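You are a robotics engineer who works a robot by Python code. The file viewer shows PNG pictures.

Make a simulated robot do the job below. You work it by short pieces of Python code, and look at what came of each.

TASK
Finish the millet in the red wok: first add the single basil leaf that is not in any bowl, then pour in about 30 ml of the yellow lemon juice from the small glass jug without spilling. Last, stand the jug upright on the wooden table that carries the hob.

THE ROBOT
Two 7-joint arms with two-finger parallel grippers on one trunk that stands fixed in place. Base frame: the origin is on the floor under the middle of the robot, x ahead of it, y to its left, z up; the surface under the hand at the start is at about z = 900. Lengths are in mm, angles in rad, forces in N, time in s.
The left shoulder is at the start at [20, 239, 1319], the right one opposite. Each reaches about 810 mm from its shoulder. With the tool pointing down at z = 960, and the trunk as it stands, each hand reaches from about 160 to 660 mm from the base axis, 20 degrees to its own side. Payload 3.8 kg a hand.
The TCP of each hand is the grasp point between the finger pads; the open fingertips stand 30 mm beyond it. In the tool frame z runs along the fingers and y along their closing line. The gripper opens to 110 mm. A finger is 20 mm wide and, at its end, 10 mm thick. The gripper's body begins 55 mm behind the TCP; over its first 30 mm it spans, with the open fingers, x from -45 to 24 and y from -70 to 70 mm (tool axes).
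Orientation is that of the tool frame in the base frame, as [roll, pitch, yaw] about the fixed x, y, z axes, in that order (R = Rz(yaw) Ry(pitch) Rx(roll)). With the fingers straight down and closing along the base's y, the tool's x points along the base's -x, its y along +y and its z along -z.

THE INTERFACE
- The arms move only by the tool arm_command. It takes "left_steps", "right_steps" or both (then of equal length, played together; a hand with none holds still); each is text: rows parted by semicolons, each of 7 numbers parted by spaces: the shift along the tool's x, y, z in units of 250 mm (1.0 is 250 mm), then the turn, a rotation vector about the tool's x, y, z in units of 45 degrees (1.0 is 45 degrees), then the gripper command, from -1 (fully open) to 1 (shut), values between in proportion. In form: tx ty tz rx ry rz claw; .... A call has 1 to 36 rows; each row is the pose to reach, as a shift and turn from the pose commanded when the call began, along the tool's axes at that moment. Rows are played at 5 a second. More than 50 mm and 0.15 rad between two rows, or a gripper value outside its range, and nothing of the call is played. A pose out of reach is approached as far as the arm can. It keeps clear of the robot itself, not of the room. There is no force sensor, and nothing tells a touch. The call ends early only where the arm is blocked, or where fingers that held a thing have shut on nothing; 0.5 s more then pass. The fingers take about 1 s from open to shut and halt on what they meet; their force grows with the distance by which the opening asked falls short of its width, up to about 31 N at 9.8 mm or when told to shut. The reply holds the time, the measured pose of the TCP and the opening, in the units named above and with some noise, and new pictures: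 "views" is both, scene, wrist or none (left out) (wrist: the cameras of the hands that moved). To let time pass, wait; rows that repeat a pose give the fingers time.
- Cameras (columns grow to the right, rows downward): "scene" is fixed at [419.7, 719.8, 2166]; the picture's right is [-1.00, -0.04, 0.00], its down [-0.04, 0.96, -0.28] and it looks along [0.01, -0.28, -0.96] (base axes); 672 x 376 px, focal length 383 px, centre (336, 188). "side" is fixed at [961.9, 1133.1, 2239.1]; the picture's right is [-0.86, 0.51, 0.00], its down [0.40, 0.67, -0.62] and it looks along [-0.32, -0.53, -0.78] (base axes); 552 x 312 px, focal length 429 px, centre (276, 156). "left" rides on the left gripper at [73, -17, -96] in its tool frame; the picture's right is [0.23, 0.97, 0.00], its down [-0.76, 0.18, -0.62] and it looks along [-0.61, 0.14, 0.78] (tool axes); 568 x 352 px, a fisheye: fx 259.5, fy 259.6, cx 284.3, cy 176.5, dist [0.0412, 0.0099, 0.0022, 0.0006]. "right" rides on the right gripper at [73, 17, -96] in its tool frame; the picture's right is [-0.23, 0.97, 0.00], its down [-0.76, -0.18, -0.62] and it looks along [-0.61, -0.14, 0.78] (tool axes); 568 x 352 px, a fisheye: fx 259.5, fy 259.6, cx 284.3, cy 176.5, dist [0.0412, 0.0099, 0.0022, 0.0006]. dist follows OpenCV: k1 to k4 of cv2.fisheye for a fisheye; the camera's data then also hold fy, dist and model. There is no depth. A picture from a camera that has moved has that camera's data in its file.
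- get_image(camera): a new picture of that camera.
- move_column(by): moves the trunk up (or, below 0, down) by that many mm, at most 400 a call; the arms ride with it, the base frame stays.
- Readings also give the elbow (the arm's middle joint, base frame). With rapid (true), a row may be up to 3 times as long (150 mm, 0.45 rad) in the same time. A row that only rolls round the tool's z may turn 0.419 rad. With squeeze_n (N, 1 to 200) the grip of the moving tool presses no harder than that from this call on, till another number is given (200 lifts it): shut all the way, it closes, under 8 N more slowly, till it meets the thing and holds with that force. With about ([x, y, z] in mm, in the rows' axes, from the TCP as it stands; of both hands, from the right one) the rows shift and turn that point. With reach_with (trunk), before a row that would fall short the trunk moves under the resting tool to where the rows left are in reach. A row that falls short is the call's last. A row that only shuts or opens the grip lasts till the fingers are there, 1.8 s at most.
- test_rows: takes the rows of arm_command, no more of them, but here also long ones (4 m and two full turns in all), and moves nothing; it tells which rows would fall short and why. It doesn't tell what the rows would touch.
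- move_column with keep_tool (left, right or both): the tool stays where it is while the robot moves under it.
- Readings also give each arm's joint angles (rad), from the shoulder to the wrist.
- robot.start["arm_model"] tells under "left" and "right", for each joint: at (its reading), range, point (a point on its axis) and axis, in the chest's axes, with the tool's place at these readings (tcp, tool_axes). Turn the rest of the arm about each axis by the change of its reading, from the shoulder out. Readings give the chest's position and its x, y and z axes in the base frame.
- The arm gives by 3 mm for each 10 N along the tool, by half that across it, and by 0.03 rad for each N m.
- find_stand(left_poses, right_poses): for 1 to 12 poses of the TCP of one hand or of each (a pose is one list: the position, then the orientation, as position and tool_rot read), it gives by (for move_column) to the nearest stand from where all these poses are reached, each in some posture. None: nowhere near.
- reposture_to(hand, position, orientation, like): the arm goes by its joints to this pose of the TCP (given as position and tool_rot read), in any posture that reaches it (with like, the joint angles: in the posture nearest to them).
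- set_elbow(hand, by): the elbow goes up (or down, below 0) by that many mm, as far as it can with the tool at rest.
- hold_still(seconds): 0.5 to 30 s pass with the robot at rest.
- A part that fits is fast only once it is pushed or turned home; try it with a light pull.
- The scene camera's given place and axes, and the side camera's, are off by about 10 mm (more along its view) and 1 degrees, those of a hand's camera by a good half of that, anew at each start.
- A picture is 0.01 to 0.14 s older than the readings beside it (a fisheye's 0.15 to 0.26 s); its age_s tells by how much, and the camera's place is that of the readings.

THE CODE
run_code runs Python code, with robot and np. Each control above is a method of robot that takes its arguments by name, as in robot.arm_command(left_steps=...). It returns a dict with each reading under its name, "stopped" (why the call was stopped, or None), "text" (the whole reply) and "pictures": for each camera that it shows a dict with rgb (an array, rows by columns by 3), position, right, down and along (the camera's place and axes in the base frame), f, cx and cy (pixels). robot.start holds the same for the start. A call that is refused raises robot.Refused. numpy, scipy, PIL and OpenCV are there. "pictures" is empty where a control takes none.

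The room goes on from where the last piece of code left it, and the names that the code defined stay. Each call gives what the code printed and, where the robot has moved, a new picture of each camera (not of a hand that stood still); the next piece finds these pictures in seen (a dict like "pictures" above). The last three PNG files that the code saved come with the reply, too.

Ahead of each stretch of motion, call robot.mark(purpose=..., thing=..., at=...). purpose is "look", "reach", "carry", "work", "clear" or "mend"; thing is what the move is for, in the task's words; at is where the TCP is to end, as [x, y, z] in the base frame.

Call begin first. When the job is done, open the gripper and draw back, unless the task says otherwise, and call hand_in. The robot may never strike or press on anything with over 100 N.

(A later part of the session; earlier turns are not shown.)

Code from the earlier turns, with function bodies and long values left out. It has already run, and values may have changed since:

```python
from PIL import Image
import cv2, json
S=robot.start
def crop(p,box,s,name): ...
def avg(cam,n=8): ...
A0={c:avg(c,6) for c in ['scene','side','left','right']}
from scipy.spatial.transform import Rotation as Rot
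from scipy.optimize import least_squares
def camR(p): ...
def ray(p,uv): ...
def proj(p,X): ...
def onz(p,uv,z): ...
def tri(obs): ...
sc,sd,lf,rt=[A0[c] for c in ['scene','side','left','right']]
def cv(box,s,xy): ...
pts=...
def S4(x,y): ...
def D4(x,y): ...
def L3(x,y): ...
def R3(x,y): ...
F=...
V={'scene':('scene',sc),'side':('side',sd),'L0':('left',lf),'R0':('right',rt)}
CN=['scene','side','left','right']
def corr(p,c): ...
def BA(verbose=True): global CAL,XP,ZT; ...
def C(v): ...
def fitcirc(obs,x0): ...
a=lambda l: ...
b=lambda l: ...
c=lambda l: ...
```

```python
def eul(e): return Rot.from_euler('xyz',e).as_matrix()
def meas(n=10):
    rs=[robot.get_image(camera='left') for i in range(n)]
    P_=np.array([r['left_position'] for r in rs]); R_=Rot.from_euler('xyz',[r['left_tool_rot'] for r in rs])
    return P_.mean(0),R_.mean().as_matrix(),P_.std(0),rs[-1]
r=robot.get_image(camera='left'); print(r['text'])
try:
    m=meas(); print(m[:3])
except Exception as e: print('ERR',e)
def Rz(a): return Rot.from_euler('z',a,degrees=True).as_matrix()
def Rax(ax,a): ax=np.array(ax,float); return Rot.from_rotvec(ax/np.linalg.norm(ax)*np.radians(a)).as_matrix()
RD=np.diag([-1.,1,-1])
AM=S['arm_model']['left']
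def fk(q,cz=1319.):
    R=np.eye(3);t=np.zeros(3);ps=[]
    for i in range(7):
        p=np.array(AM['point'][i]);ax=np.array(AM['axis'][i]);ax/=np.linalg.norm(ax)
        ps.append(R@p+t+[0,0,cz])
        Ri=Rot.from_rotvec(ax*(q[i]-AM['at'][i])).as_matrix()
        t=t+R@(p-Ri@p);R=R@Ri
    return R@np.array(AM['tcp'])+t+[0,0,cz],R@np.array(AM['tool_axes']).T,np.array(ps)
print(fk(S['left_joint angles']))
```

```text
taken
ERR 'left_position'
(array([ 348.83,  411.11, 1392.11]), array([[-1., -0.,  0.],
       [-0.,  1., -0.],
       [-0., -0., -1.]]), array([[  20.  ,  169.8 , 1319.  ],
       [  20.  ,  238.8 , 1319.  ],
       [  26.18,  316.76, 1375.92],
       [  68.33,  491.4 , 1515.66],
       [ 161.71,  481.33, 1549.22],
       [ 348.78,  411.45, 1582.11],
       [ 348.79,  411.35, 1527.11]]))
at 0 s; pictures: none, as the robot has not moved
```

```python
print([robot.get_image(camera='left')['pictures']['left']['position'] for i in range(4)])
from scipy.spatial.transform import Slerp
CMD={'p':np.array([348.9,411.2,1392.3]),'R':RD.copy(),'w':110.}
def rows(poses):
    out=[]
    for p,R,w in poses:
        t=CMD['R'].T@(np.array(p)-CMD['p'])/250; rv=Rot.from_matrix(CMD['R'].T@R).as_rotvec()/(np.pi/4)
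        out.append(' '.join('%.5f'%v for v in [*t,*rv,np.clip(1-w/55,-1,1)]))
    return '; '.join(out)
def chk(poses):
    ps=[(CMD['p'],CMD['R'],0)]+list(poses)
    return max(np.linalg.norm(np.array(b[0])-a[0]) for a,b in zip(ps,ps[1:])),max(Rot.from_matrix(a[1].T@b[1]).magnitude() for a,b in zip(ps,ps[1:])),len(poses)
LOG=[]
def go(poses,**k):
    r=robot.arm_command(left_steps=rows(poses),**k)
    p,R,w=poses[-1]; CMD.update(p=np.array(p,float),R=R,w=w); LOG.append((dict(CMD),r))
    print('\n'.join(l for l in r['text'].split('\n') if not l.startswith('right') and not l.startswith('chest axes')))
    print('stopped',r['stopped'],'err',np.array(r['left_position'])-p,np.degrees(Rot.from_matrix(eul(r['left_tool_rot'])@R.T).as_rotvec()))
    return r
def test(poses): print(chk(poses)); print(robot.test_rows(left_steps=rows(poses))['text'])
def ease(s): return s*s*(3-2*s)
def bez(ctrl,s):
    c=[np.array(x,float) for x in ctrl]
    while len(c)>1: c=[a*(1-s)+b*s for a,b in zip(c,c[1:])]
    return c[0]
def seg(p1,R1,w1,n,via=(),frm=None,ez=ease):
    p0,R0,w0=frm if frm else (CMD['p'],CMD['R'],CMD['w'])
    sl=Slerp([0,1],Rot.from_matrix([R0,R1])); out=[]
    for i in range(1,n+1):
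        s=ez(i/n); out.append((bez([p0,*via,p1],s),sl(s).as_matrix(),w0+(w1-w0)*s))
    return out
RL=Rz(95.7)@RD
path=seg([350.6,575,1090],Rz(75)@RD,70,14,via=[[350,540,1270]])
test(path)
test(path+seg([350.6,581.6,928],RL,55,8,frm=path[-1]))
```

```text
[array([ 274.6,  395. , 1488. ]), array([ 274.6,  395. , 1488. ]), array([ 274.6,  395. , 1488. ]), array([ 274.6,  395. , 1488. ])]
(np.float64(36.677816452657375), 0.1392955926336582, 14)
every row is in reach
(np.float64(36.677816452657375), 0.1392955926336582, 22)
every row is in reach
at 0 s; pictures: scene, side
```

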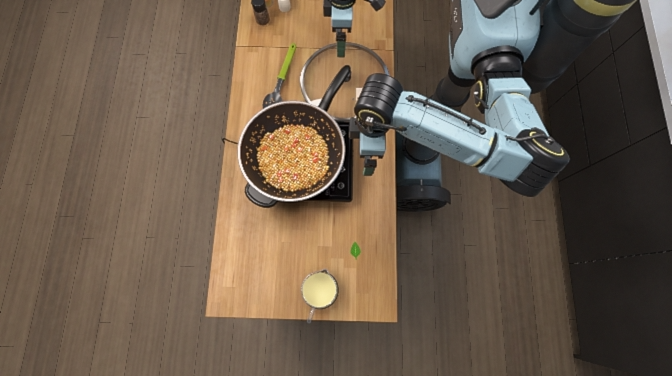

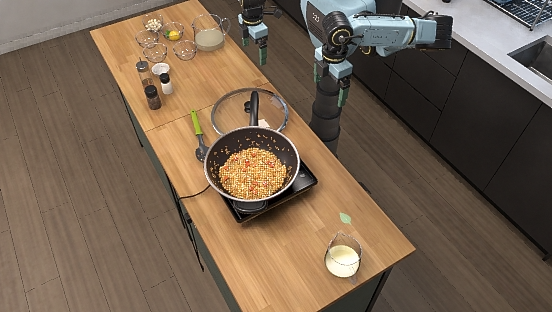

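```python
R0m=eul(S['left_tool_rot']); CT_R=R0m.T@camR(lf); CT_p=R0m.T@(lf['position']-S['left_position']); print(CT_p,CT_R.T)
def camat(p,R):
    q=dict(lf); q['position']=np.array(p)+R@CT_p; q['right'],q['down'],q['along']=(R@CT_R).T; return q
th=np.linspace(0,2*np.pi,60)
def circ(c,z,r): return np.stack([c[0]+r*np.cos(th),c[1]+r*np.sin(th),z+0*th],-1)
JC=np.array([460.7,711])
ims=[]
for p,y in [([350,575,1090],75),([350,578,1060],70),([350,580,1020],85),([350.6,581.6,975],95.7)]:
    q=camat(p,Rz(y)@RD); im=lf['rgb'].copy()
    for z,r_ in [(990,52),(900,57)]: cv2.polylines(im,[proj(q,circ(JC,z,r_)).astype(np.int32)],True,(255,0,0),1)
    cv2.polylines(im,[proj(q,circ([350.6,581.6],900,20)).astype(np.int32)],True,(0,0,255),1)
    ims.append(im)
Image.fromarray(np.vstack([np.hstack(ims[:2]),np.hstack(ims[2:])])).save('a.png')
```

```text
[ 74.48 -16.49 -94.36] [[ 0.23  0.97  0.  ]
 [-0.76  0.18 -0.62]
 [-0.61  0.14  0.78]]
at 0 s; pictures: a.png
```

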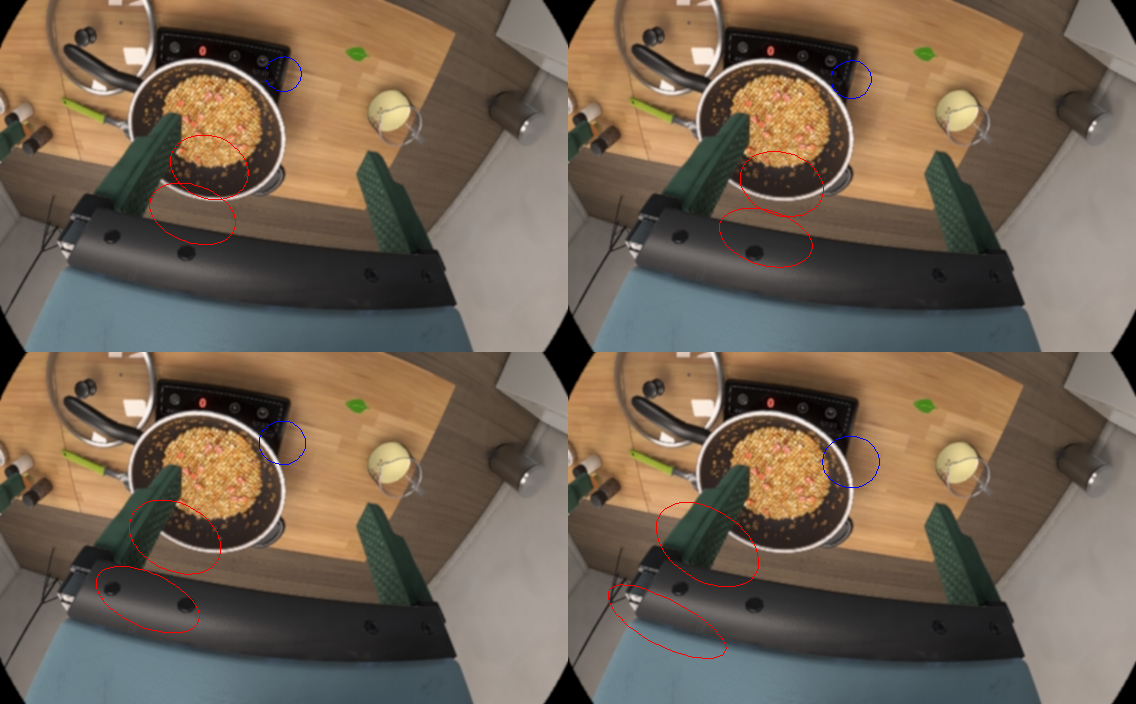

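```python
robot.mark(purpose='reach',thing='basil leaf',at=[350.6,581.6,930])
R1=Rz(55)@Rax([0,1,0],-10)@RD
path=seg([350.6,580,1090],R1,90,12,via=[[350,540,1270]])
print(chk(path))
r=go(path)
V['L1']=('left',avg('left',4))
crop(V['L1'][1],(190,0,370,210),6,'a.png')
```

```text
(np.float64(43.018334195472285), 0.12067839179159247, 12)
t: 2.9
left_position: [350.8, 579.9, 1090.7]
left_tool_rot: [3.141, 0.175, -2.183]
left_gripper_width: 92.0
left_joint angles: [0.133, 1.7, -0.386, 1.742, 1.492, -1.223, 1.134]
left_elbow: [43.2, 560.3, 1355.3]
left joints allow a turn about the tool's z of: [4.014, -1.745]
trunk travel left (down, up): [-416.0, 154.0]
chest position: [0.5, 0.7, 1319.3]
stopped None err [ 0.2 -0.1  0.7] [ 0.04  0.01 -0.07]
at 3 s; pictures: scene, left, side, a.png
```

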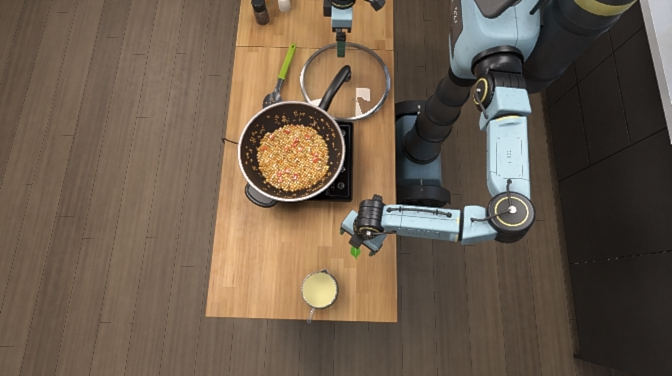

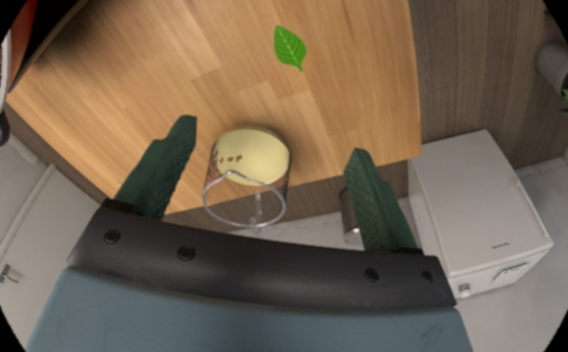

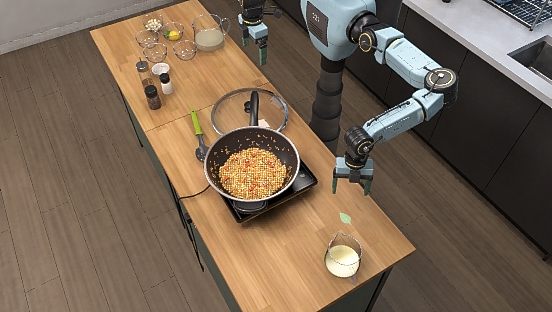

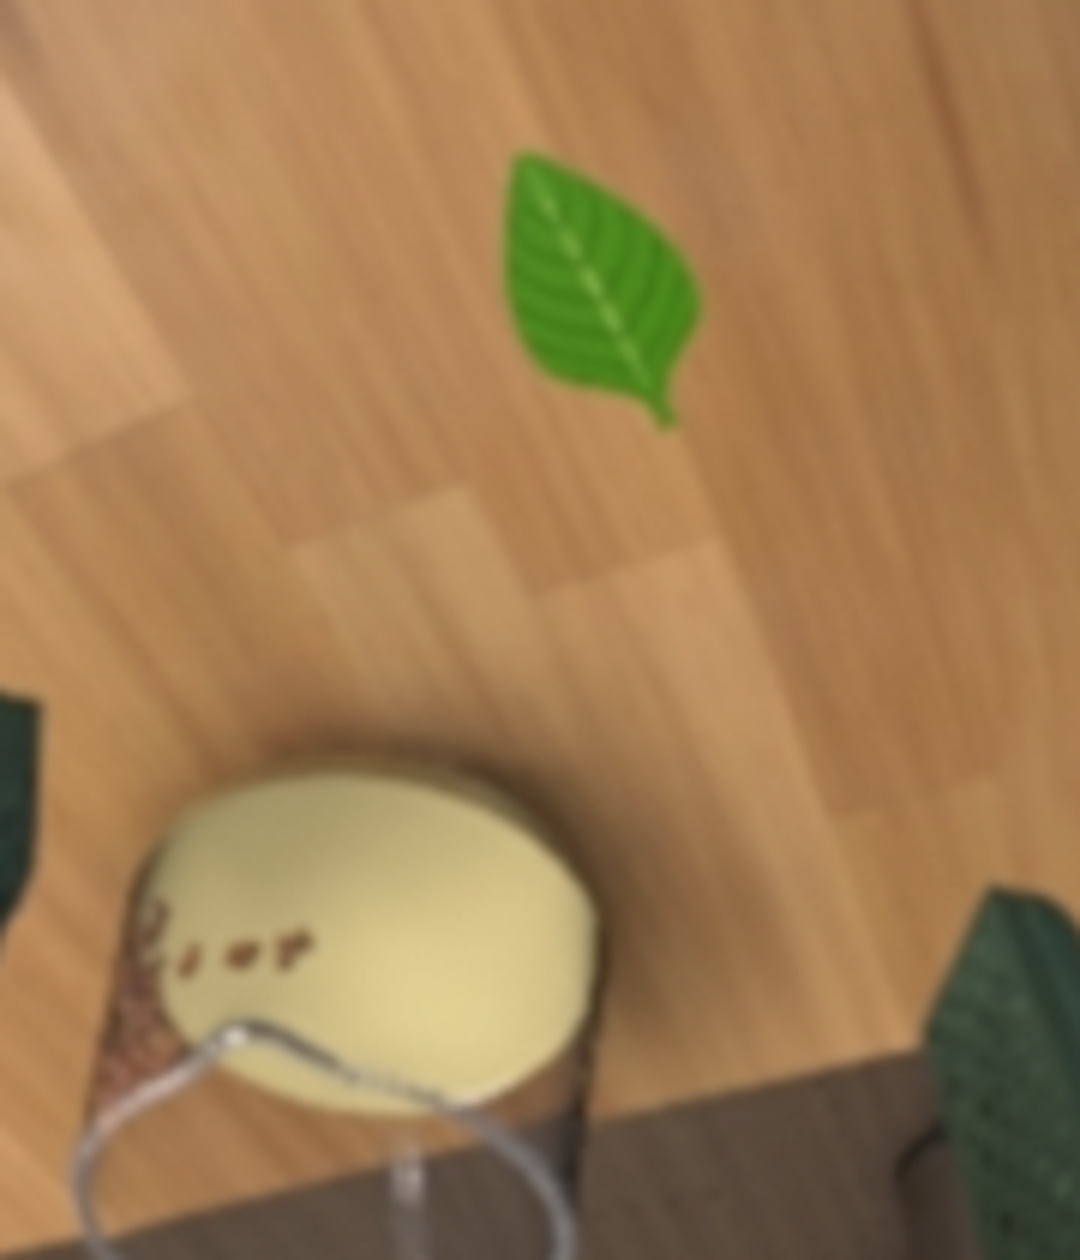

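```python
L1=lambda x,y:('L1',cv((190,0),6,(x,y)))
s8=lambda x,y:('scene',cv((280,230),8,(x,y))); d8=lambda x,y:('side',cv((300,200),8,(x,y))); l8=lambda x,y:('L0',cv((330,35),8,(x,y)))
F['leaftip'][1].append(L1(522,153));F['stem'][1].append(L1(669,428));F['spout'][1].append(L1(238,1028))
F['p1']=(1,[s8(415,130),d8(202,213),l8(95,385),L1(190,395)])
F['p2']=(1,[s8(302,128),d8(122,262),L1(8,487)])
F['p4']=(1,[s8(510,230),l8(258,298),L1(470,480)])
F['p6']=(1,[s8(612,303),d8(447,242),l8(398,197),L1(722,535)])
F['c1'][1].append(('L1',np.array([422.,155.7])))
BA()
def rect(p,x0,x1,y0,y1,z,res=1.):
    xs=np.arange(x0,x1,res);ys=np.arange(y0,y1,res);X,Y=np.meshgrid(xs,ys)
    uv=(proj(p,np.stack([X,Y,z+0*X],-1))-.5).astype(np.float32)
    return cv2.remap(p['rgbf'].astype(np.float32),uv[...,0],uv[...,1],cv2.INTER_CUBIC)
Image.fromarray(np.clip(np.hstack([rect(C(v),200,600,420,830,ZT) for v in ['scene','L0','L1']]),0,255).astype(np.uint8)).save('a.png')
crop(V['L1'][1],(190,115,305,245),9,'b.png')
crop(V['L1'][1],(160,100,440,200),5,'c.png')
```

```text
scene [ 3.29  4.1  -6.9 ] [-0.91  0.47  0.31]
side [-3.27 -0.77  1.18] [ 0.12  0.16 -0.07]
left [ 7.42 -1.09 -5.6 ] [-0.43  0.21  0.08]
right [ 4.23 -1.29 -4.62] [-0.44  0.43  0.15]
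ZT 900.8158020304767 3.165105288034825
c1 [212.73 810.39 900.84] [np.float64(0.1), np.float64(0.3), np.float64(0.2), np.float64(0.0)]
c2 [814.92 812.31 900.79] [np.float64(0.3), np.float64(0.4)]
s1 [ 815.33 -167.57  900.8 ] [np.float64(0.4), np.float64(0.3), np.float64(0.5)]
s2 [ 216.19 -169.6   900.81] [np.float64(0.2), np.float64(0.2)]
spoon [ 598.72 -166.08  910.44] [np.float64(0.1), np.float64(0.4), np.float64(0.3), np.float64(0.2)]
t1 [518.14 231.   987.57] [np.float64(0.5), np.float64(0.3), np.float64(0.2), np.float64(0.2)]
t2 [490.27 292.85 988.69] [np.float64(0.1), np.float64(0.8), np.float64(0.2), np.float64(0.3)]
t3 [486.84 314.47 997.04] [np.float64(0.4), np.float64(0.3), np.float64(0.2), np.float64(0.3)]
t4 [549.44 371.67 993.93] [np.float64(0.3), np.float64(0.2), np.float64(0.4), np.float64(0.1)]
t5 [578.33 353.86 996.1 ] [np.float64(0.4), np.float64(0.4), np.float64(0.7), np.float64(0.6)]
t7 [583.87 278.54 993.71] [np.float64(0.3), np.float64(0.1), np.float64(0.1), np.float64(0.1)]
btn [402.05 390.04 964.19] [np.float64(0.4), np.float64(0.4), np.float64(0.2), np.float64(0.2)]
vent [367.42  56.36 929.25] [np.float64(0.2), np.float64(0.1), np.float64(0.0)]
leaftip [350.33 562.56 903.73] [np.float64(0.1), np.float64(0.0), np.float64(0.4), np.float64(0.1)]
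stem [345.27 621.87 902.12] [np.float64(0.2), np.float64(0.1), np.float64(0.6), np.float64(0.2)]
spout [441.   659.71 992.77] [np.float64(0.7), np.float64(0.5), np.float64(0.5), np.float64(0.2)]
p1 [427.   581.18 900.83] [np.float64(0.3), np.float64(0.2), np.float64(0.4), np.float64(0.3)]
p2 [472.21 582.68 900.82] [np.float64(0.6), np.float64(0.2), np.float64(0.1)]
p4 [385.69 619.42 900.81] [np.float64(0.1), np.float64(0.2), np.float64(0.2)]
p6 [343.99 648.39 900.83] [np.float64(0.2), np.float64(0.0), np.float64(0.3), np.float64(0.1)]
at 3 s; pictures: a.png, b.png, c.png
```

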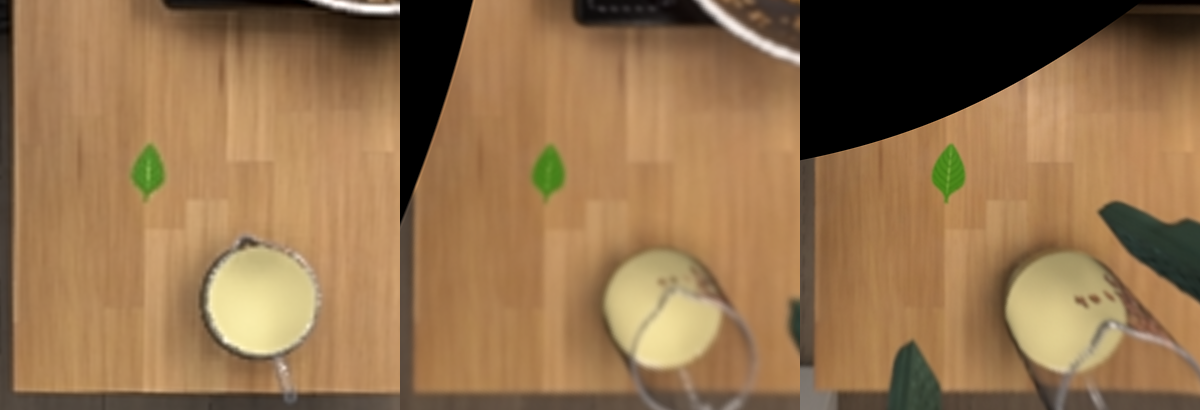

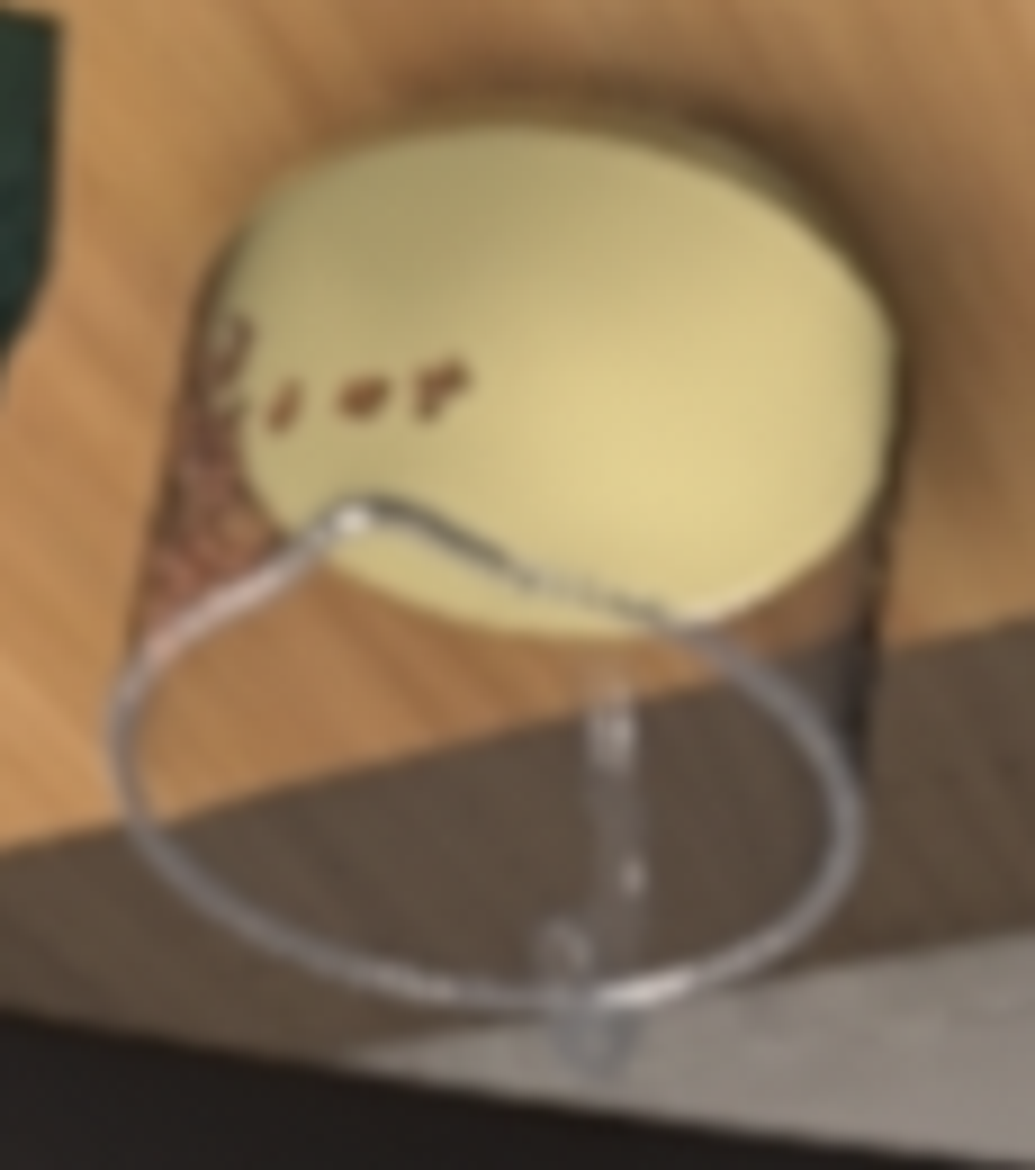

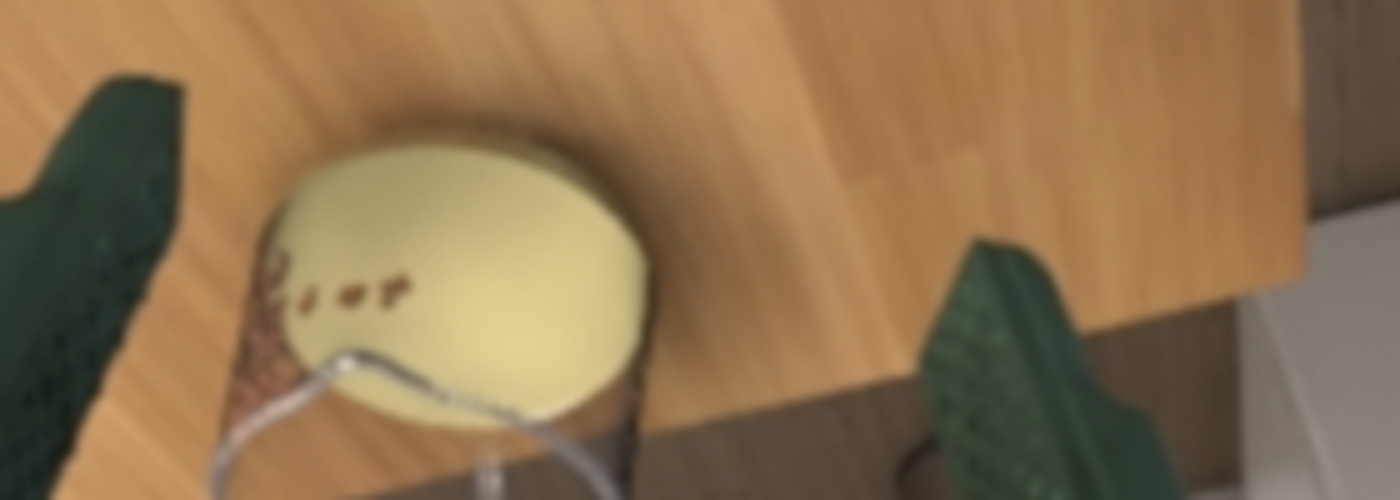

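```python
p=V['L1'][1]; print(CMD['R'].T@(p['position']-CMD['p']), eul(r['left_tool_rot']).T@(p['position']-r['left_position']))
np.set_printoptions(precision=4); print((CMD['R'].T@camR(p)).T,(RD.T@camR(lf)).T); np.set_printoptions(precision=2)
q=C('L1')
for X,uv in [((10,-46,30),(184,88)),((-10,-46,30),(178,225)),((10,46,30),(978,238)),((-10,46,30),(922,357))]:
    uv=cv((160,100),5,uv); d=CMD['R'].T@ray(q,uv); o=CMD['R'].T@(q['position']-CMD['p'])
    print(X,o+d*(30-o[2])/d[2])
q=C('L0')
for X,uv in [((10,-55,30),(546,345)),((-10,-55,30),(541,428)),((10,55,30),(1107,452)),((-10,55,30),(1070,522))]:
    uv=cv((0,0),3,uv); d=RD.T@ray(q,uv); o=RD.T@(q['position']-[348.9,411.2,1392.3])
    print(X,o+d*(30-o[2])/d[2])
e=lambda l:[cv((190,115),9,q) for q in l]
rimobs=lambda:[(C('side'),b([(175,380),(230,518),(340,600),(470,628),(600,585),(690,480),(690,350),(610,220)])),(C('L0'),c([(260,700),(330,860),(500,920),(700,870),(860,700),(885,560),(800,390),(640,325)])),(C('L1'),e([(150,655),(120,750),(150,850),(250,935),(400,983),(640,992),(780,940),(848,830),(800,720),(700,632)]))]
print('rim',fitcirc(rimobs(),[450,700,990,50]))
liqobs=lambda:[(C('scene'),a([(125,450),(400,175),(668,450),(390,728),(200,650),(590,250)])),(C('side'),b([(200,365),(280,318),(380,302),(500,335),(600,415),(650,500)])),(C('L0'),c([(300,708),(400,712),(530,670),(630,580),(700,470),(727,380)])),(C('L1'),e([(245,470),(280,528),(370,595),(480,630),(600,640),(760,598),(850,530),(882,460)]))]
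print('liq',fitcirc(liqobs(),[450,700,940,50]))
```

```text
[ 72.09 -16.93 -95.87] [ 72.17 -16.77 -95.23]
[[ 0.2252  0.9743 -0.0006]
 [-0.7609  0.1754 -0.6248]
 [-0.6086  0.1411  0.7808]] [[ 0.2261  0.9741 -0.0009]
 [-0.7623  0.1764 -0.6227]
 [-0.6064  0.1415  0.7825]]
(10, -46, 30) [  6.33 -44.24  30.  ]
(-10, -46, 30) [-12.46 -44.25  30.  ]
(10, 46, 30) [ 7.14 50.65 30.  ]
(-10, 46, 30) [-11.67  50.47  30.  ]
(10, -55, 30) [  9.15 -52.27  30.  ]
(-10, -55, 30) [ -9.9  -53.15  30.  ]
(10, 55, 30) [ 9.98 60.44 30.  ]
(-10, 55, 30) [-8.9 59.9 30. ]
rim (array([458.44, 719.9 , 993.16,  51.74]), np.float64(0.7191871491789548))
liq (array([458.47, 720.63, 918.52,  54.32]), np.float64(1.2095723263855376))
at 3 s; pictures: none, as the robot has not moved
```

```python
CT_p=np.array([73.,-16.8,-95.8]); CT_R=Rot.from_matrix([CMD['R'].T@camR(V['L1'][1]),RD.T@camR(lf)]).mean().as_matrix()
def setpose(v,p,R,wt=.6):
    q=V[v][1]; q.setdefault('raw',(q['position'].copy(),camR(q))); m=camat(p,R)
    q['position']=wt*m['position']+(1-wt)*q['raw'][0]
    q['right'],q['down'],q['along']=Rot.from_matrix([camR(m),q['raw'][1]]).mean([wt,1-wt]).as_matrix().T
setpose('L0',[348.9,411.3,1392.6],RD); setpose('L1',[350.7,580,1090.3],CMD['R'])
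FT=[((10,-46,30),cv((160,100),5,(184,88))),((-10,-46,30),cv((160,100),5,(178,225))),((10,46,30),cv((160,100),5,(978,238))),((-10,46,30),cv((160,100),5,(922,357)))]
TC=camat(np.zeros(3),np.eye(3))
from scipy.sparse import lil_matrix
def BA(verbose=True):
    global CAL,XP,ZT,DV
    ks=list(F); lv=[v for v in V if V[v][0]=='left']; o=25+6*len(lv)+3
    X0=[tri([(V[v][1],uv) for v,uv in F[k][1]])[0] for k in ks]
    ob={v:([i for i,k in enumerate(ks) for vv,uv in F[k][1] if vv==v],np.array([uv for k in ks for vv,uv in F[k][1] if vv==v])) for v in V}
    pl=[i for i,k in enumerate(ks) if F[k][0]]
    def res(x):
        c={n:x[6*i:6*i+6] for i,n in enumerate(CN)}; r=[]
        for n in CN:
            s=1 if n in('scene','side') else .55
            r+=list(c[n][:3]/(np.array([6,6,10])*s))+list(c[n][3:]/(0.011*s))
        r.append((x[24]-900)/3)
        dv={v:x[25+6*i:31+6*i] for i,v in enumerate(lv)}
        for v in lv: r+=list(dv[v][:3]/.5)+list(dv[v][3:]/.0012)
        X=x[o:].reshape(-1,3); r+=list((X[pl,2]-x[24])/.2)
        for v,(n,p) in V.items():
            if len(ob[v][0]): r+=list(((proj(corr(p,c[n]+dv.get(v,0)),X[ob[v][0]])-ob[v][1])/.4).ravel())
        f=x[o-3:o]; r+=list(f/[1.5,1,1])
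        for Xf,uv in FT: r+=list((proj(corr(TC,c['left']),np.array(Xf)+np.sign(Xf)*f)-uv)/.8)
        return np.array(r)
    s=least_squares(res,np.r_[np.zeros(24),900,np.zeros(o-25),np.ravel(X0)],loss='soft_l1',f_scale=2,x_scale='jac')
    x=s.x; CAL={n:x[6*i:6*i+6] for i,n in enumerate(CN)}; ZT=x[24]; DV={v:x[25+6*i:31+6*i] for i,v in enumerate(lv)}
    XP={k:x[o+3*i:o+3+3*i] for i,k in enumerate(ks)}
    sg=np.sqrt(np.diag(np.linalg.inv(s.jac.T@s.jac)))
    for n in CN: print(n,CAL[n][:3],np.degrees(CAL[n][3:]))
    for v in lv: print(v,DV[v][:3],np.degrees(DV[v][3:]))
    print('ZT',ZT,sg[24],'finger',x[o-3:o],s.fun[-2*len(FT):],'cost',s.cost)
    if verbose:
      for k in ks: print(k,XP[k],np.array([np.abs(proj(C(v),XP[k])-uv).max().round(1) for v,uv in F[k][1]]))
def C(v): return corr(V[v][1],CAL[V[v][0]]+DV.get(v,0))
BA()
def leaf(v,rad=14,z=None):
    p=C(v); im=p['rgbf']; g=im[...,1]-im[...,0]
    u0=proj(p,[349,588,900]); yy,xx=np.mgrid[:im.shape[0],:im.shape[1]]
    m=(g>5)&(np.hypot(xx-u0[0],yy-u0[1])<rad)&(im[...,1]-im[...,2]>45)
    X=onz(p,np.stack([xx[m]+.5,yy[m]+.5],-1),z or ZT+2); w,e=np.linalg.eigh(np.cov(X[:,:2].T))
    print(v,X.mean(0),4*np.sqrt(w),e[:,1])
leaf('L1',40);leaf('L0')
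```

```text
scene [ 3.76  2.68 -5.71] [-0.85  0.39  0.42]
side [-5.57 -1.44  2.3 ] [0.13 0.14 0.04]
left [ 4.55 -2.88 -5.15] [-0.44  0.16  0.16]
right [ 2.21 -2.05 -3.47] [-0.62  0.31  0.22]
L0 [0.11 0.22 0.05] [-0.04  0.01 -0.02]
L1 [ 0.05 -0.22 -0.12] [ 0.03 -0.    0.01]
ZT 899.2530518332717 2.0076106186993696 finger [-0.71  0.69 -0.27] [ 0.13 -0.71  0.15 -0.47 -0.42  0.51 -0.06  0.62] cost 35.22098559680465
c1 [214.83 807.84 899.27] [0.1 0.3 0.3 0.1]
c2 [817.76 808.89 899.24] [0.2 0.4]
s1 [ 817.13 -172.44  899.24] [0.4 0.3 0.4]
s2 [ 216.68 -173.06  899.25] [0.2 0.2]
spoon [ 599.61 -169.97  909.34] [0.2 0.5 0.4 0.2]
t1 [519.29 227.75 986.67] [0.5 0.3 0.2 0.2]
t2 [491.56 289.62 987.64] [0.1 0.8 0.2 0.3]
t3 [488.14 311.26 995.97] [0.3 0.3 0.2 0.3]
t4 [550.9  368.39 992.82] [0.3 0.3 0.4 0.1]
t5 [579.79 350.54 995.06] [0.4 0.4 0.7 0.6]
t7 [585.16 275.18 992.78] [0.3 0.2 0.1 0.1]
btn [403.55 386.95 962.81] [0.3 0.4 0.2 0.2]
vent [368.34  53.5  928.47] [0.1 0.1 0. ]
leaftip [352.08 559.75 902.33] [0.1 0.  0.4 0.1]
stem [347.12 619.08 900.61] [0.2 0.1 0.6 0.2]
spout [442.87 656.8  991.16] [0.7 0.6 0.4 0.2]
p1 [428.78 578.28 899.26] [0.3 0.2 0.4 0.3]
p2 [473.92 579.72 899.26] [0.6 0.1 0.1]
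p4 [387.53 616.57 899.25] [0.1 0.3 0.2]
p6 [345.87 645.6  899.26] [0.2 0.  0.3 0.1]
L1 [349.8  587.59 901.25] [31.32 49.47] [-0.09  1.  ]
L0 [349.83 588.21 901.25] [31.11 47.29] [-0.09  1.  ]
at 3 s; pictures: none, as the robot has not moved
```

```python
robot.mark(purpose='reach',thing='basil leaf',at=[349.5,590,930])
RL=Rz(95)@RD
path=seg([349.5,590,943],RL,48,9,via=[[349.5,590,1010]]); print(chk(path))
r=go(path)
def snap(v,n=4):
    V[v]=('left',avg('left',n)); q=V[v][1]; m=camat(CMD['p'],CMD['R'])
    print('cam-cmd',q['position']-m['position'],np.degrees(Rot.from_matrix(camR(q)@camR(m).T).as_rotvec()))
snap('L2')
crop(V['L2'][1],(200,70,380,210),6,'a.png')
```

```text
(np.float64(24.45624937649192), 0.11929870213482782, 9)
t: 5.3
left_position: [349.5, 590.1, 943.6]
left_tool_rot: [-3.14, 0.0, -1.483]
left_gripper_width: 49.2
left_joint angles: [0.171, 1.26, -0.394, 1.382, 1.3, -1.311, 1.592]
left_elbow: [65.6, 541.5, 1218.3]
left joints allow a turn about the tool's z of: [4.538, -1.396]
trunk travel left (down, up): [-416.0, 154.0]
chest position: [0.3, 0.6, 1319.3]
stopped None err [0.  0.1 0.6] [ 0.01 -0.09  0.03]
cam-cmd [-0.7  -0.74  0.5 ] [ 0.07 -0.14  0.11]
at 5 s; pictures: scene, left, side, a.png
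```

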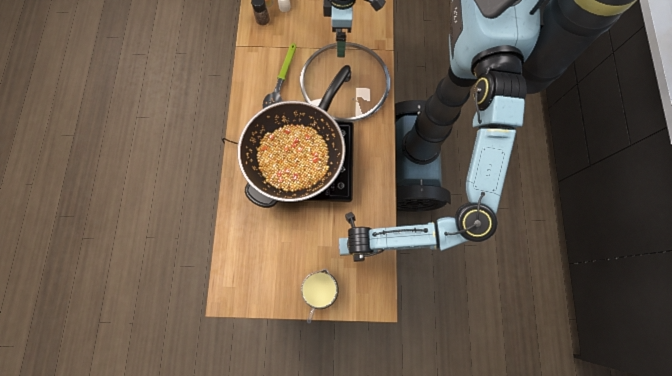

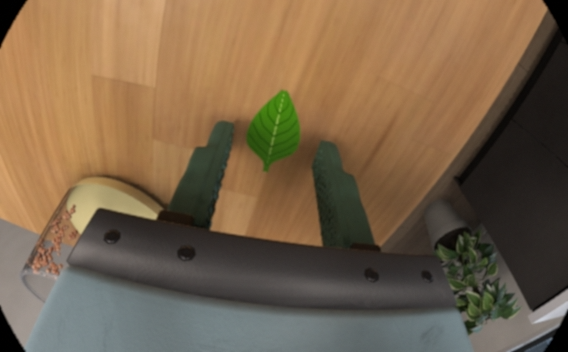

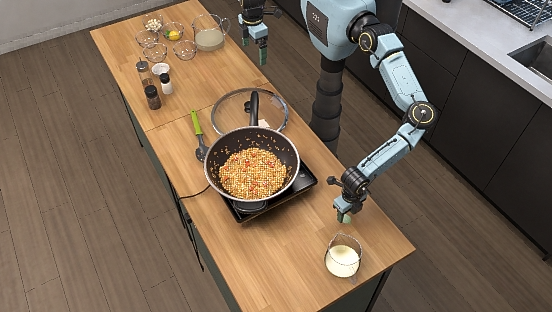

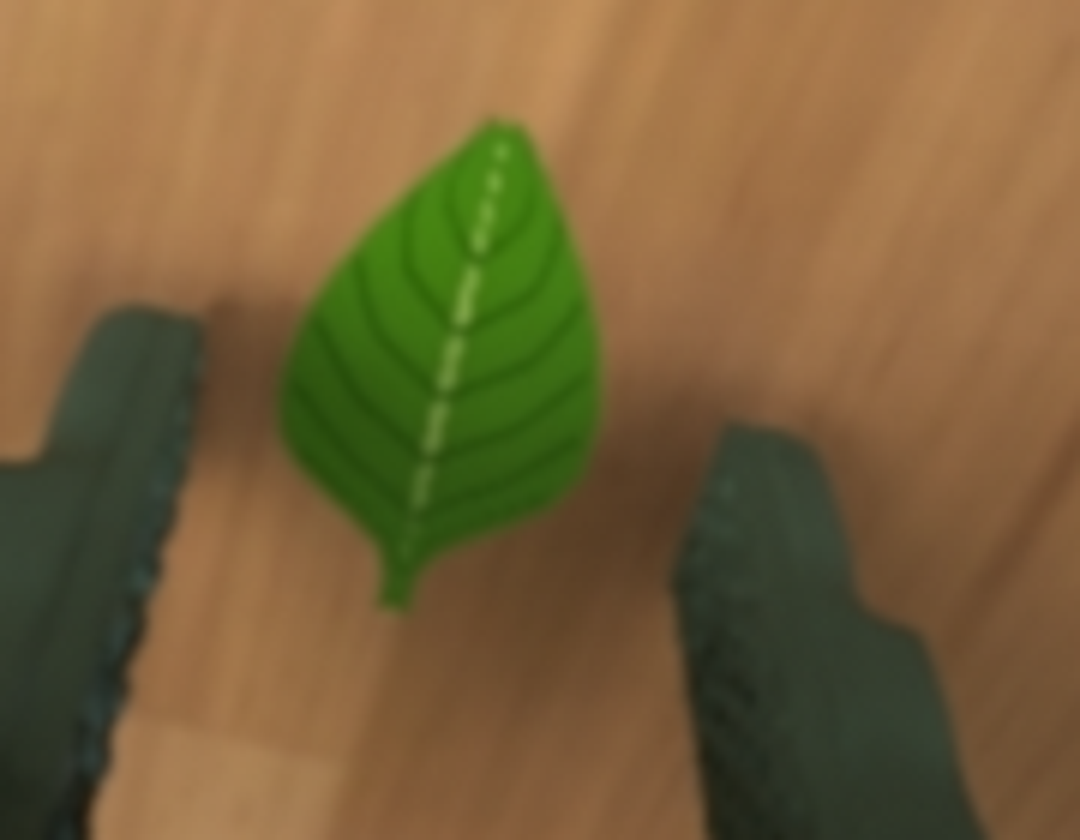

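```python
setpose('L2',[349.5,590,943.4],RL)
L2=lambda x,y:('L2',cv((200,70),6,(x,y)))
F['leaftip'][1].append(L2(507,120));F['stem'][1].append(L2(394,611));F['p6'][1].append(L2(348,768))
F['p1'][1].append(('L2',np.array([155.3,87.3])));F['p2'][1].append(('L2',np.array([91.5,75.])))
FT+=[((10,-24.6,30),L2(205,318)[1]),((10,24.6,30),L2(724,422)[1]),((-10,24.6,30),L2(671,578)[1])]
BA(False); print(XP['leaftip'],XP['stem']); leaf('L2',60)
Image.fromarray(np.clip(np.hstack([rect(C(v),300,500,520,680,ZT,.33) for v in ['L1','L2']]),0,255).astype(np.uint8)).save('a.png')
crop(V['L2'][1],(10,160,180,320),6,'b.png')
```

```text
scene [ 3.6   2.45 -4.62] [-0.91  0.39  0.4 ]
side [-5.45 -1.57  3.22] [0.09 0.15 0.03]
left [ 4.5  -2.97 -4.38] [-0.43  0.22  0.17]
right [ 2.79 -2.43 -2.53] [-0.6   0.37  0.22]
L0 [0.18 0.22 0.03] [-0.04  0.02 -0.02]
L1 [ 0.   -0.03 -0.16] [ 0.01 -0.    0.01]
L2 [ 0.09 -0.21  0.04] [0.02 0.01 0.  ]
ZT 899.3196488554706 1.537495901648219 finger [-0.64  0.4  -0.26] [-0.05 -0.9  -0.06 -0.22 -0.71  0.3  -0.52  0.8   0.11  0.42  0.64  0.08  0.07 -0.56] cost 40.74841613800696
[352.77 560.71 899.71] [347.15 619.69 900.63]
L2 [350.45 586.93 901.32] [30.99 49.65] [-0.1   0.99]
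at 5 s; pictures: a.png, b.png
```

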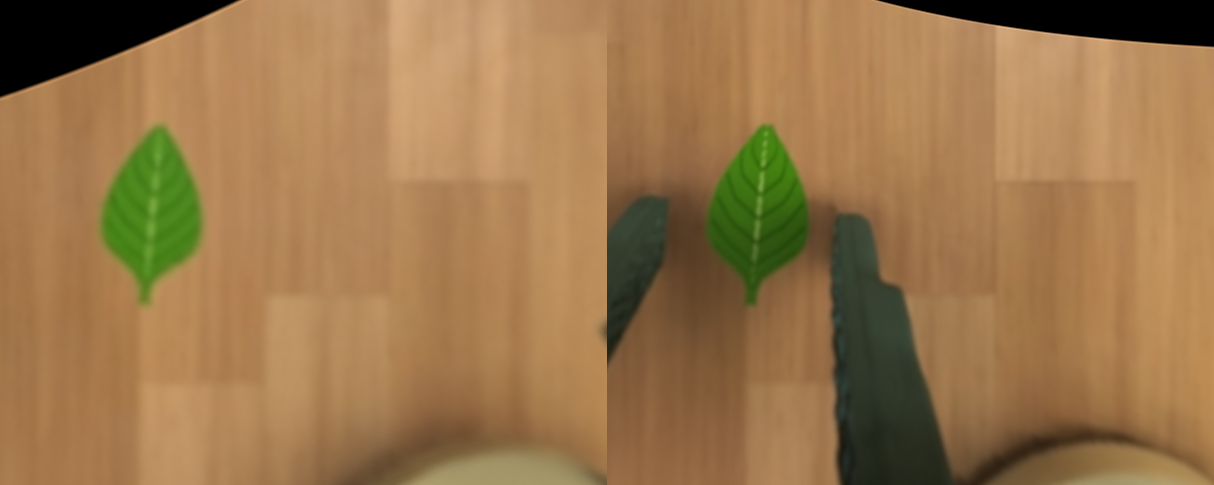

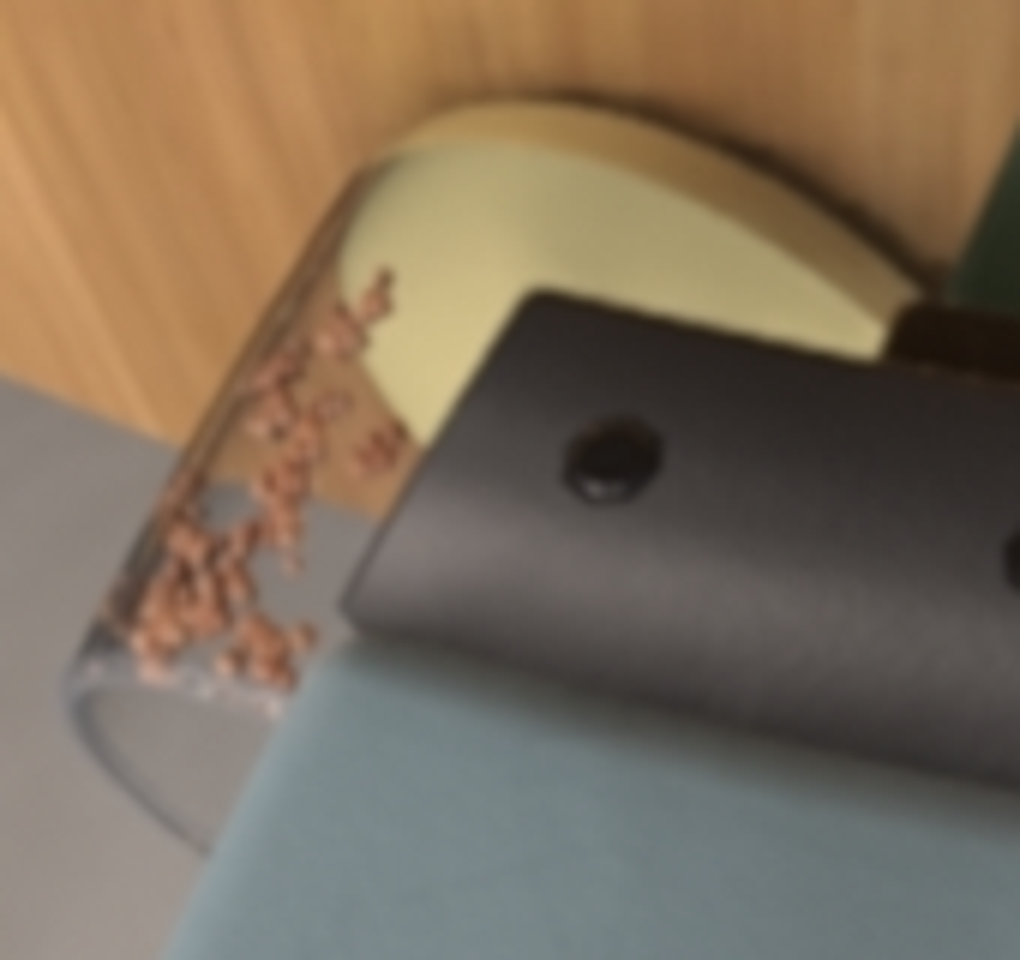

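```python
robot.mark(purpose='reach',thing='basil leaf',at=[350,591,929.3])
pg=[350,591,929.3]
path=seg(pg,RL,44,3)+[(np.array(pg),RL,0)]
r=go(path,squeeze_n=6)
snap('L3'); crop(V['L3'][1],(200,70,380,210),6,'a.png'); L3v=V.pop('L3')
```

```text
t: 9.1
left_position: [350.5, 592.7, 930.2]
left_tool_rot: [3.141, 0.0, -1.483]
left_gripper_width: 1.8
left_joint angles: [0.182, 1.229, -0.405, 1.347, 1.279, -1.299, 1.574]
left_elbow: [67.3, 538.0, 1208.2]
left joints allow a turn about the tool's z of: [4.538, -1.396]
trunk travel left (down, up): [-416.0, 154.0]
chest position: [0.5, 0.7, 1319.3]
stopped None err [0.5 1.7 0.9] [-0.    0.03  0.03]
cam-cmd [ 0.   -1.04  0.6 ] [-0.08 -0.18  0.11]
at 9 s; pictures: scene, left, side, a.png
```

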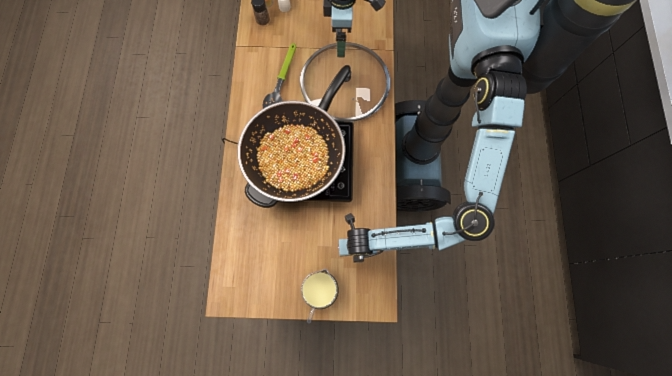

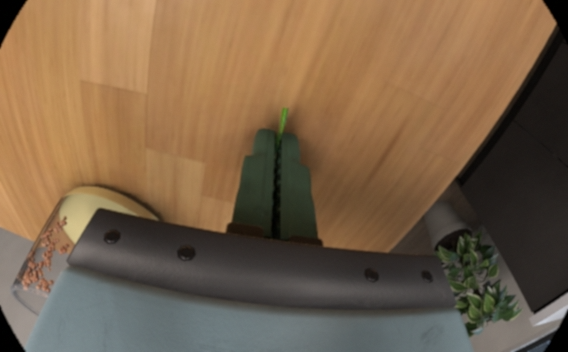

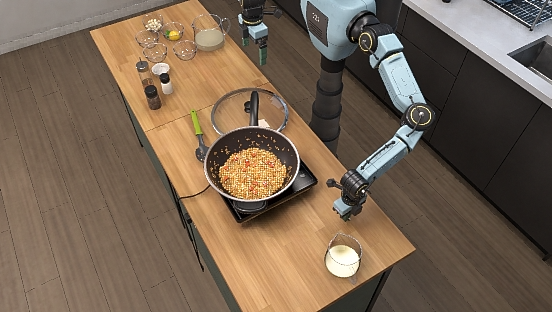

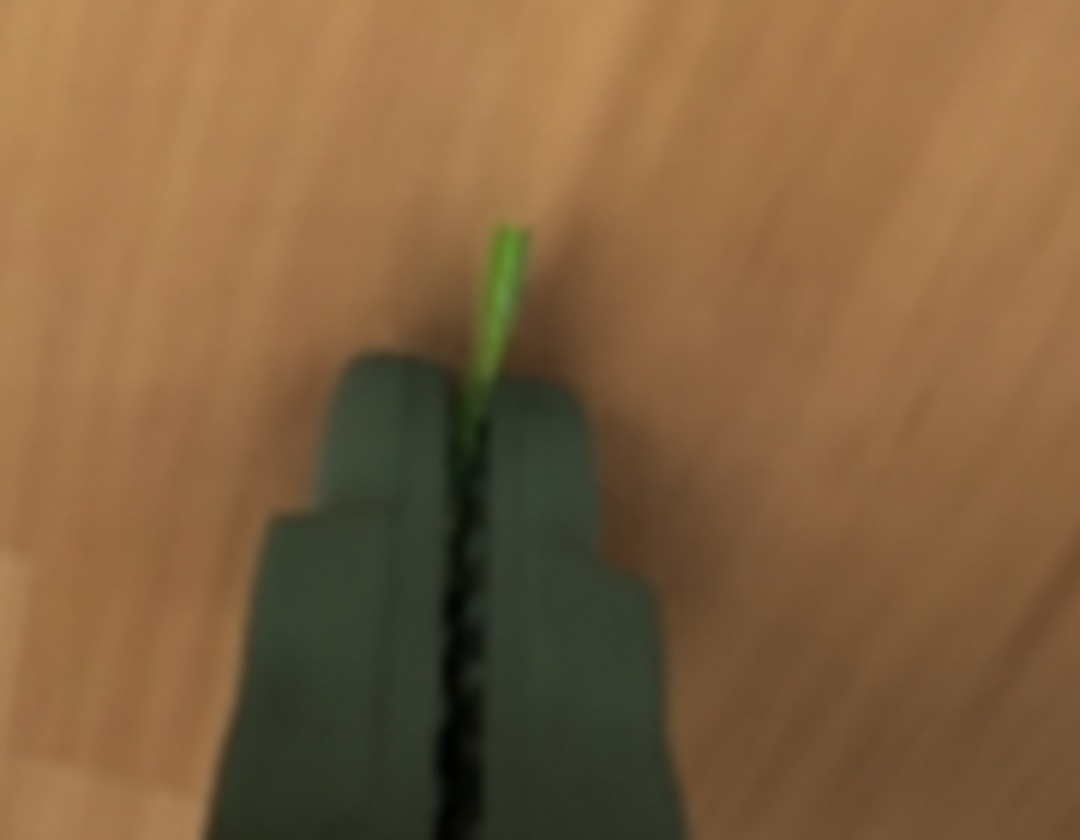

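```python
wok=fitcirc([(C('scene'),[S4(*q)[1] for q in [(198,600),(400,410),(616,600),(400,800),(260,745),(555,460)]]),(C('side'),[D4(*q)[1] for q in [(101,380),(290,229),(476,370),(290,523)]]),(C('L0'),[L3(*q)[1] for q in [(393,360),(590,183),(850,420),(650,597)]])],[560,280,1060,150])[0]; print(wok)
robot.mark(purpose='carry',thing='basil leaf',at=[550,310,1045])
path=seg([550,310,1045],Rz(85)@RD,0,20,via=[[350,591,1120],[380,540,1190],[545,315,1200]])
for p,_,_ in path: print(p,np.hypot(*(p[:2]-wok[:2])).round())
test(path)
```

```text
[ 560.92  299.92 1051.57  161.94]
[350.01 590.98 934.79] 359.0
[350.15 590.75 950.1 ] 359.0
[350.75 589.77 973.02] 358.0
[ 352.37  587.2  1001.05] 355.0
[ 355.76  581.96 1031.63] 349.0
[ 361.76  572.89 1062.36] 338.0
[ 371.16  558.96 1091.12] 321.0
[ 384.48  539.56 1116.12] 298.0
[ 401.77  514.74 1135.97] 267.0
[ 422.5   485.31 1149.64] 231.0
[ 445.55  452.92 1156.51] 192.0
[ 469.34  419.79 1156.35] 151.0
[ 492.03  388.43 1149.45] 112.0
[ 511.91  361.15 1136.6 ] 78.0
[ 527.7   339.65 1119.21] 52.0
[ 538.82  324.64 1099.23] 33.0
[ 545.5   315.74 1079.1 ] 22.0
[ 548.71  311.56 1061.59] 17.0
[ 549.8   310.21 1049.44] 15.0
[ 550.  310. 1045.] 15.0
(np.float64(40.780333111887714), 0.013046336158657693, 20)
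every row is in reach
at 9 s; pictures: scene, side
```

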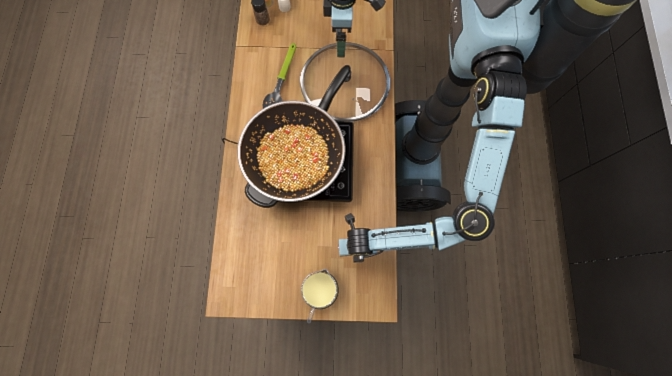

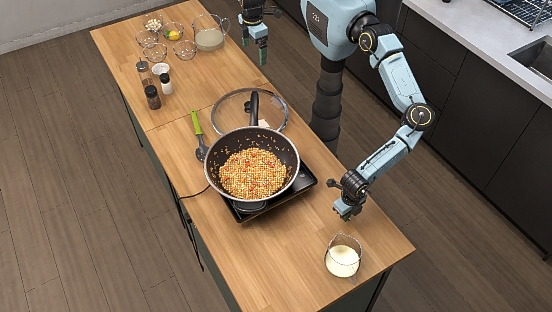

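```python
robot.mark(purpose='carry',thing='basil leaf',at=[550,310,1042])
path=seg([550,310,1042],Rz(80)@RD,0,19,via=[[350,591,1110],[380,540,1170],[545,315,1180]])
print(chk(path)); r=go(path)
```

```text
(np.float64(42.925743487859755), 0.020649288350975112, 19)
t: 13.2
left_position: [551.9, 310.0, 1042.1]
left_tool_rot: [3.141, 0.004, -1.743]
left_gripper_width: 2.0
left_joint angles: [1.114, 0.648, -1.018, 1.218, 1.138, -1.679, 1.841]
left_elbow: [268.9, 410.4, 1214.6]
left joints allow a turn about the tool's z of: [4.887, -1.222]
trunk travel left (down, up): [-416.0, 154.0]
chest position: [-0.9, 1.0, 1318.3]
stopped None err [1.9 0.  0.1] [ 0.23 -0.01  0.13]
at 13 s; pictures: scene, left, side
```

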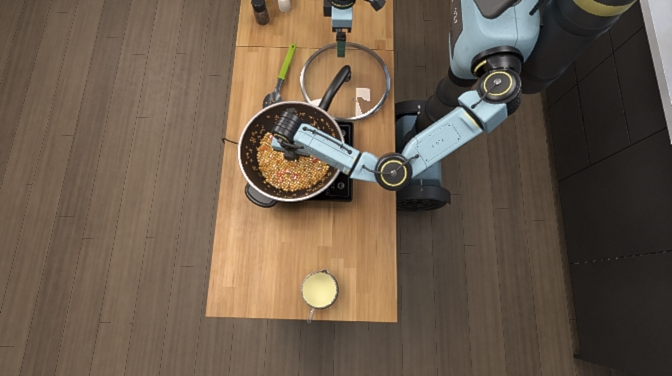

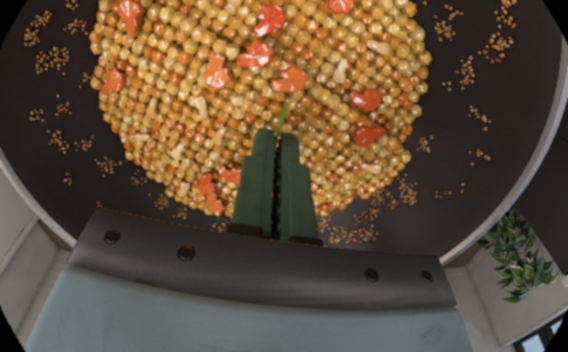

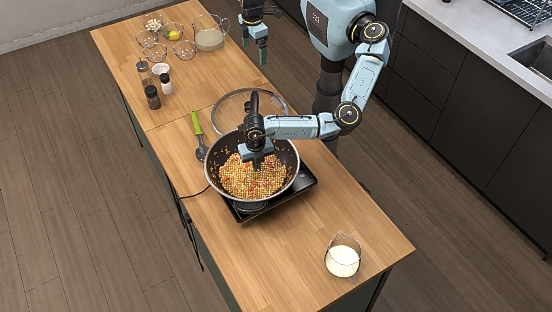

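```python
robot.mark(purpose='clear',thing='basil leaf',at=[550,310,1042])
r=go([(CMD['p'],CMD['R'],50)])
rim=fitcirc(rimobs(),[450,700,990,50]); print(rim, fitcirc(liqobs(),[450,700,940,50]))
JC=rim[0][:2]
def sil(p,uvs):
    out=[]
    for uv in uvs:
        d=ray(p,uv);o=p['position']; t=((JC-o[:2])@d[:2])/(d[:2]@d[:2]); X=o+t*d
        out.append((np.hypot(*(X[:2]-JC)),X[2]))
    return np.array(out).T
g=lambda l:[cv((10,160),6,q) for q in l]
print(sil(C('L2'),g([(355,172),(310,245),(250,340),(185,440),(135,540),(95,620),(68,690)])))
print(sil(C('L1'),e([(205,265),(185,360),(160,480),(135,610),(108,730)])))
print(sil(C('L1'),e([(912,350),(910,450),(895,560),(880,660),(868,760),(864,840)])))
print(sil(C('side'),b([(95,540),(120,440),(160,350),(685,570),(705,440)])))
print('near liq',fitcirc(liqobs()+[(C('L2'),g([(340,260),(370,180),(470,143),(600,163),(750,235),(870,320),(365,370),(410,435)])),(C('L1'),e([(330,160),(500,125),(650,145),(800,230),(885,320)]))],[450,700,940,50]))
print('bottom',fitcirc([(C('L2'),g([(400,140),(450,112),(530,103),(650,125),(780,185),(900,275)])),(C('L1'),e([(720,130),(800,190),(600,102)]))],[450,700,905,50]))
```

```text
t: 14.0
left_position: [551.9, 310.1, 1042.3]
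left_tool_rot: [3.141, 0.004, -1.743]
left_gripper_width: 49.8
left_joint angles: [1.114, 0.649, -1.018, 1.218, 1.136, -1.679, 1.843]
left_elbow: [268.9, 410.4, 1214.6]
left joints allow a turn about the tool's z of: [4.887, -1.222]
trunk travel left (down, up): [-416.0, 154.0]
chest position: [-1.0, 1.0, 1318.3]
stopped None err [1.9 0.1 0.3] [ 0.23 -0.01  0.13]
(array([460.37, 717.67, 991.19,  51.72]), np.float64(0.8052862659583003)) (array([460.47, 718.45, 916.36,  54.48]), np.float64(1.362533355023631))
[[ 57.99  56.69  55.57  55.02  53.3   52.21  50.65]
 [909.74 923.37 940.22 956.97 971.43 982.53 991.36]]
[[ 58.19  56.53  54.71  52.78  51.81]
 [905.93 926.37 950.22 973.81 994.24]]
[[ 58.68  58.7   56.82  55.05  53.82  53.66]
 [897.4  919.97 942.47 961.42 979.22 992.76]]
[[  59.     58.14   54.     56.95   52.13]
 [ 886.62  934.46  976.66  957.13 1010.57]]
near liq (array([460.66, 718.6 , 912.42,  56.67]), np.float64(1.7429615509142662))
bottom (array([459.27, 716.74, 904.43,  56.28]), np.float64(0.45476495781840576))
at 14 s; pictures: scene, left, side
```

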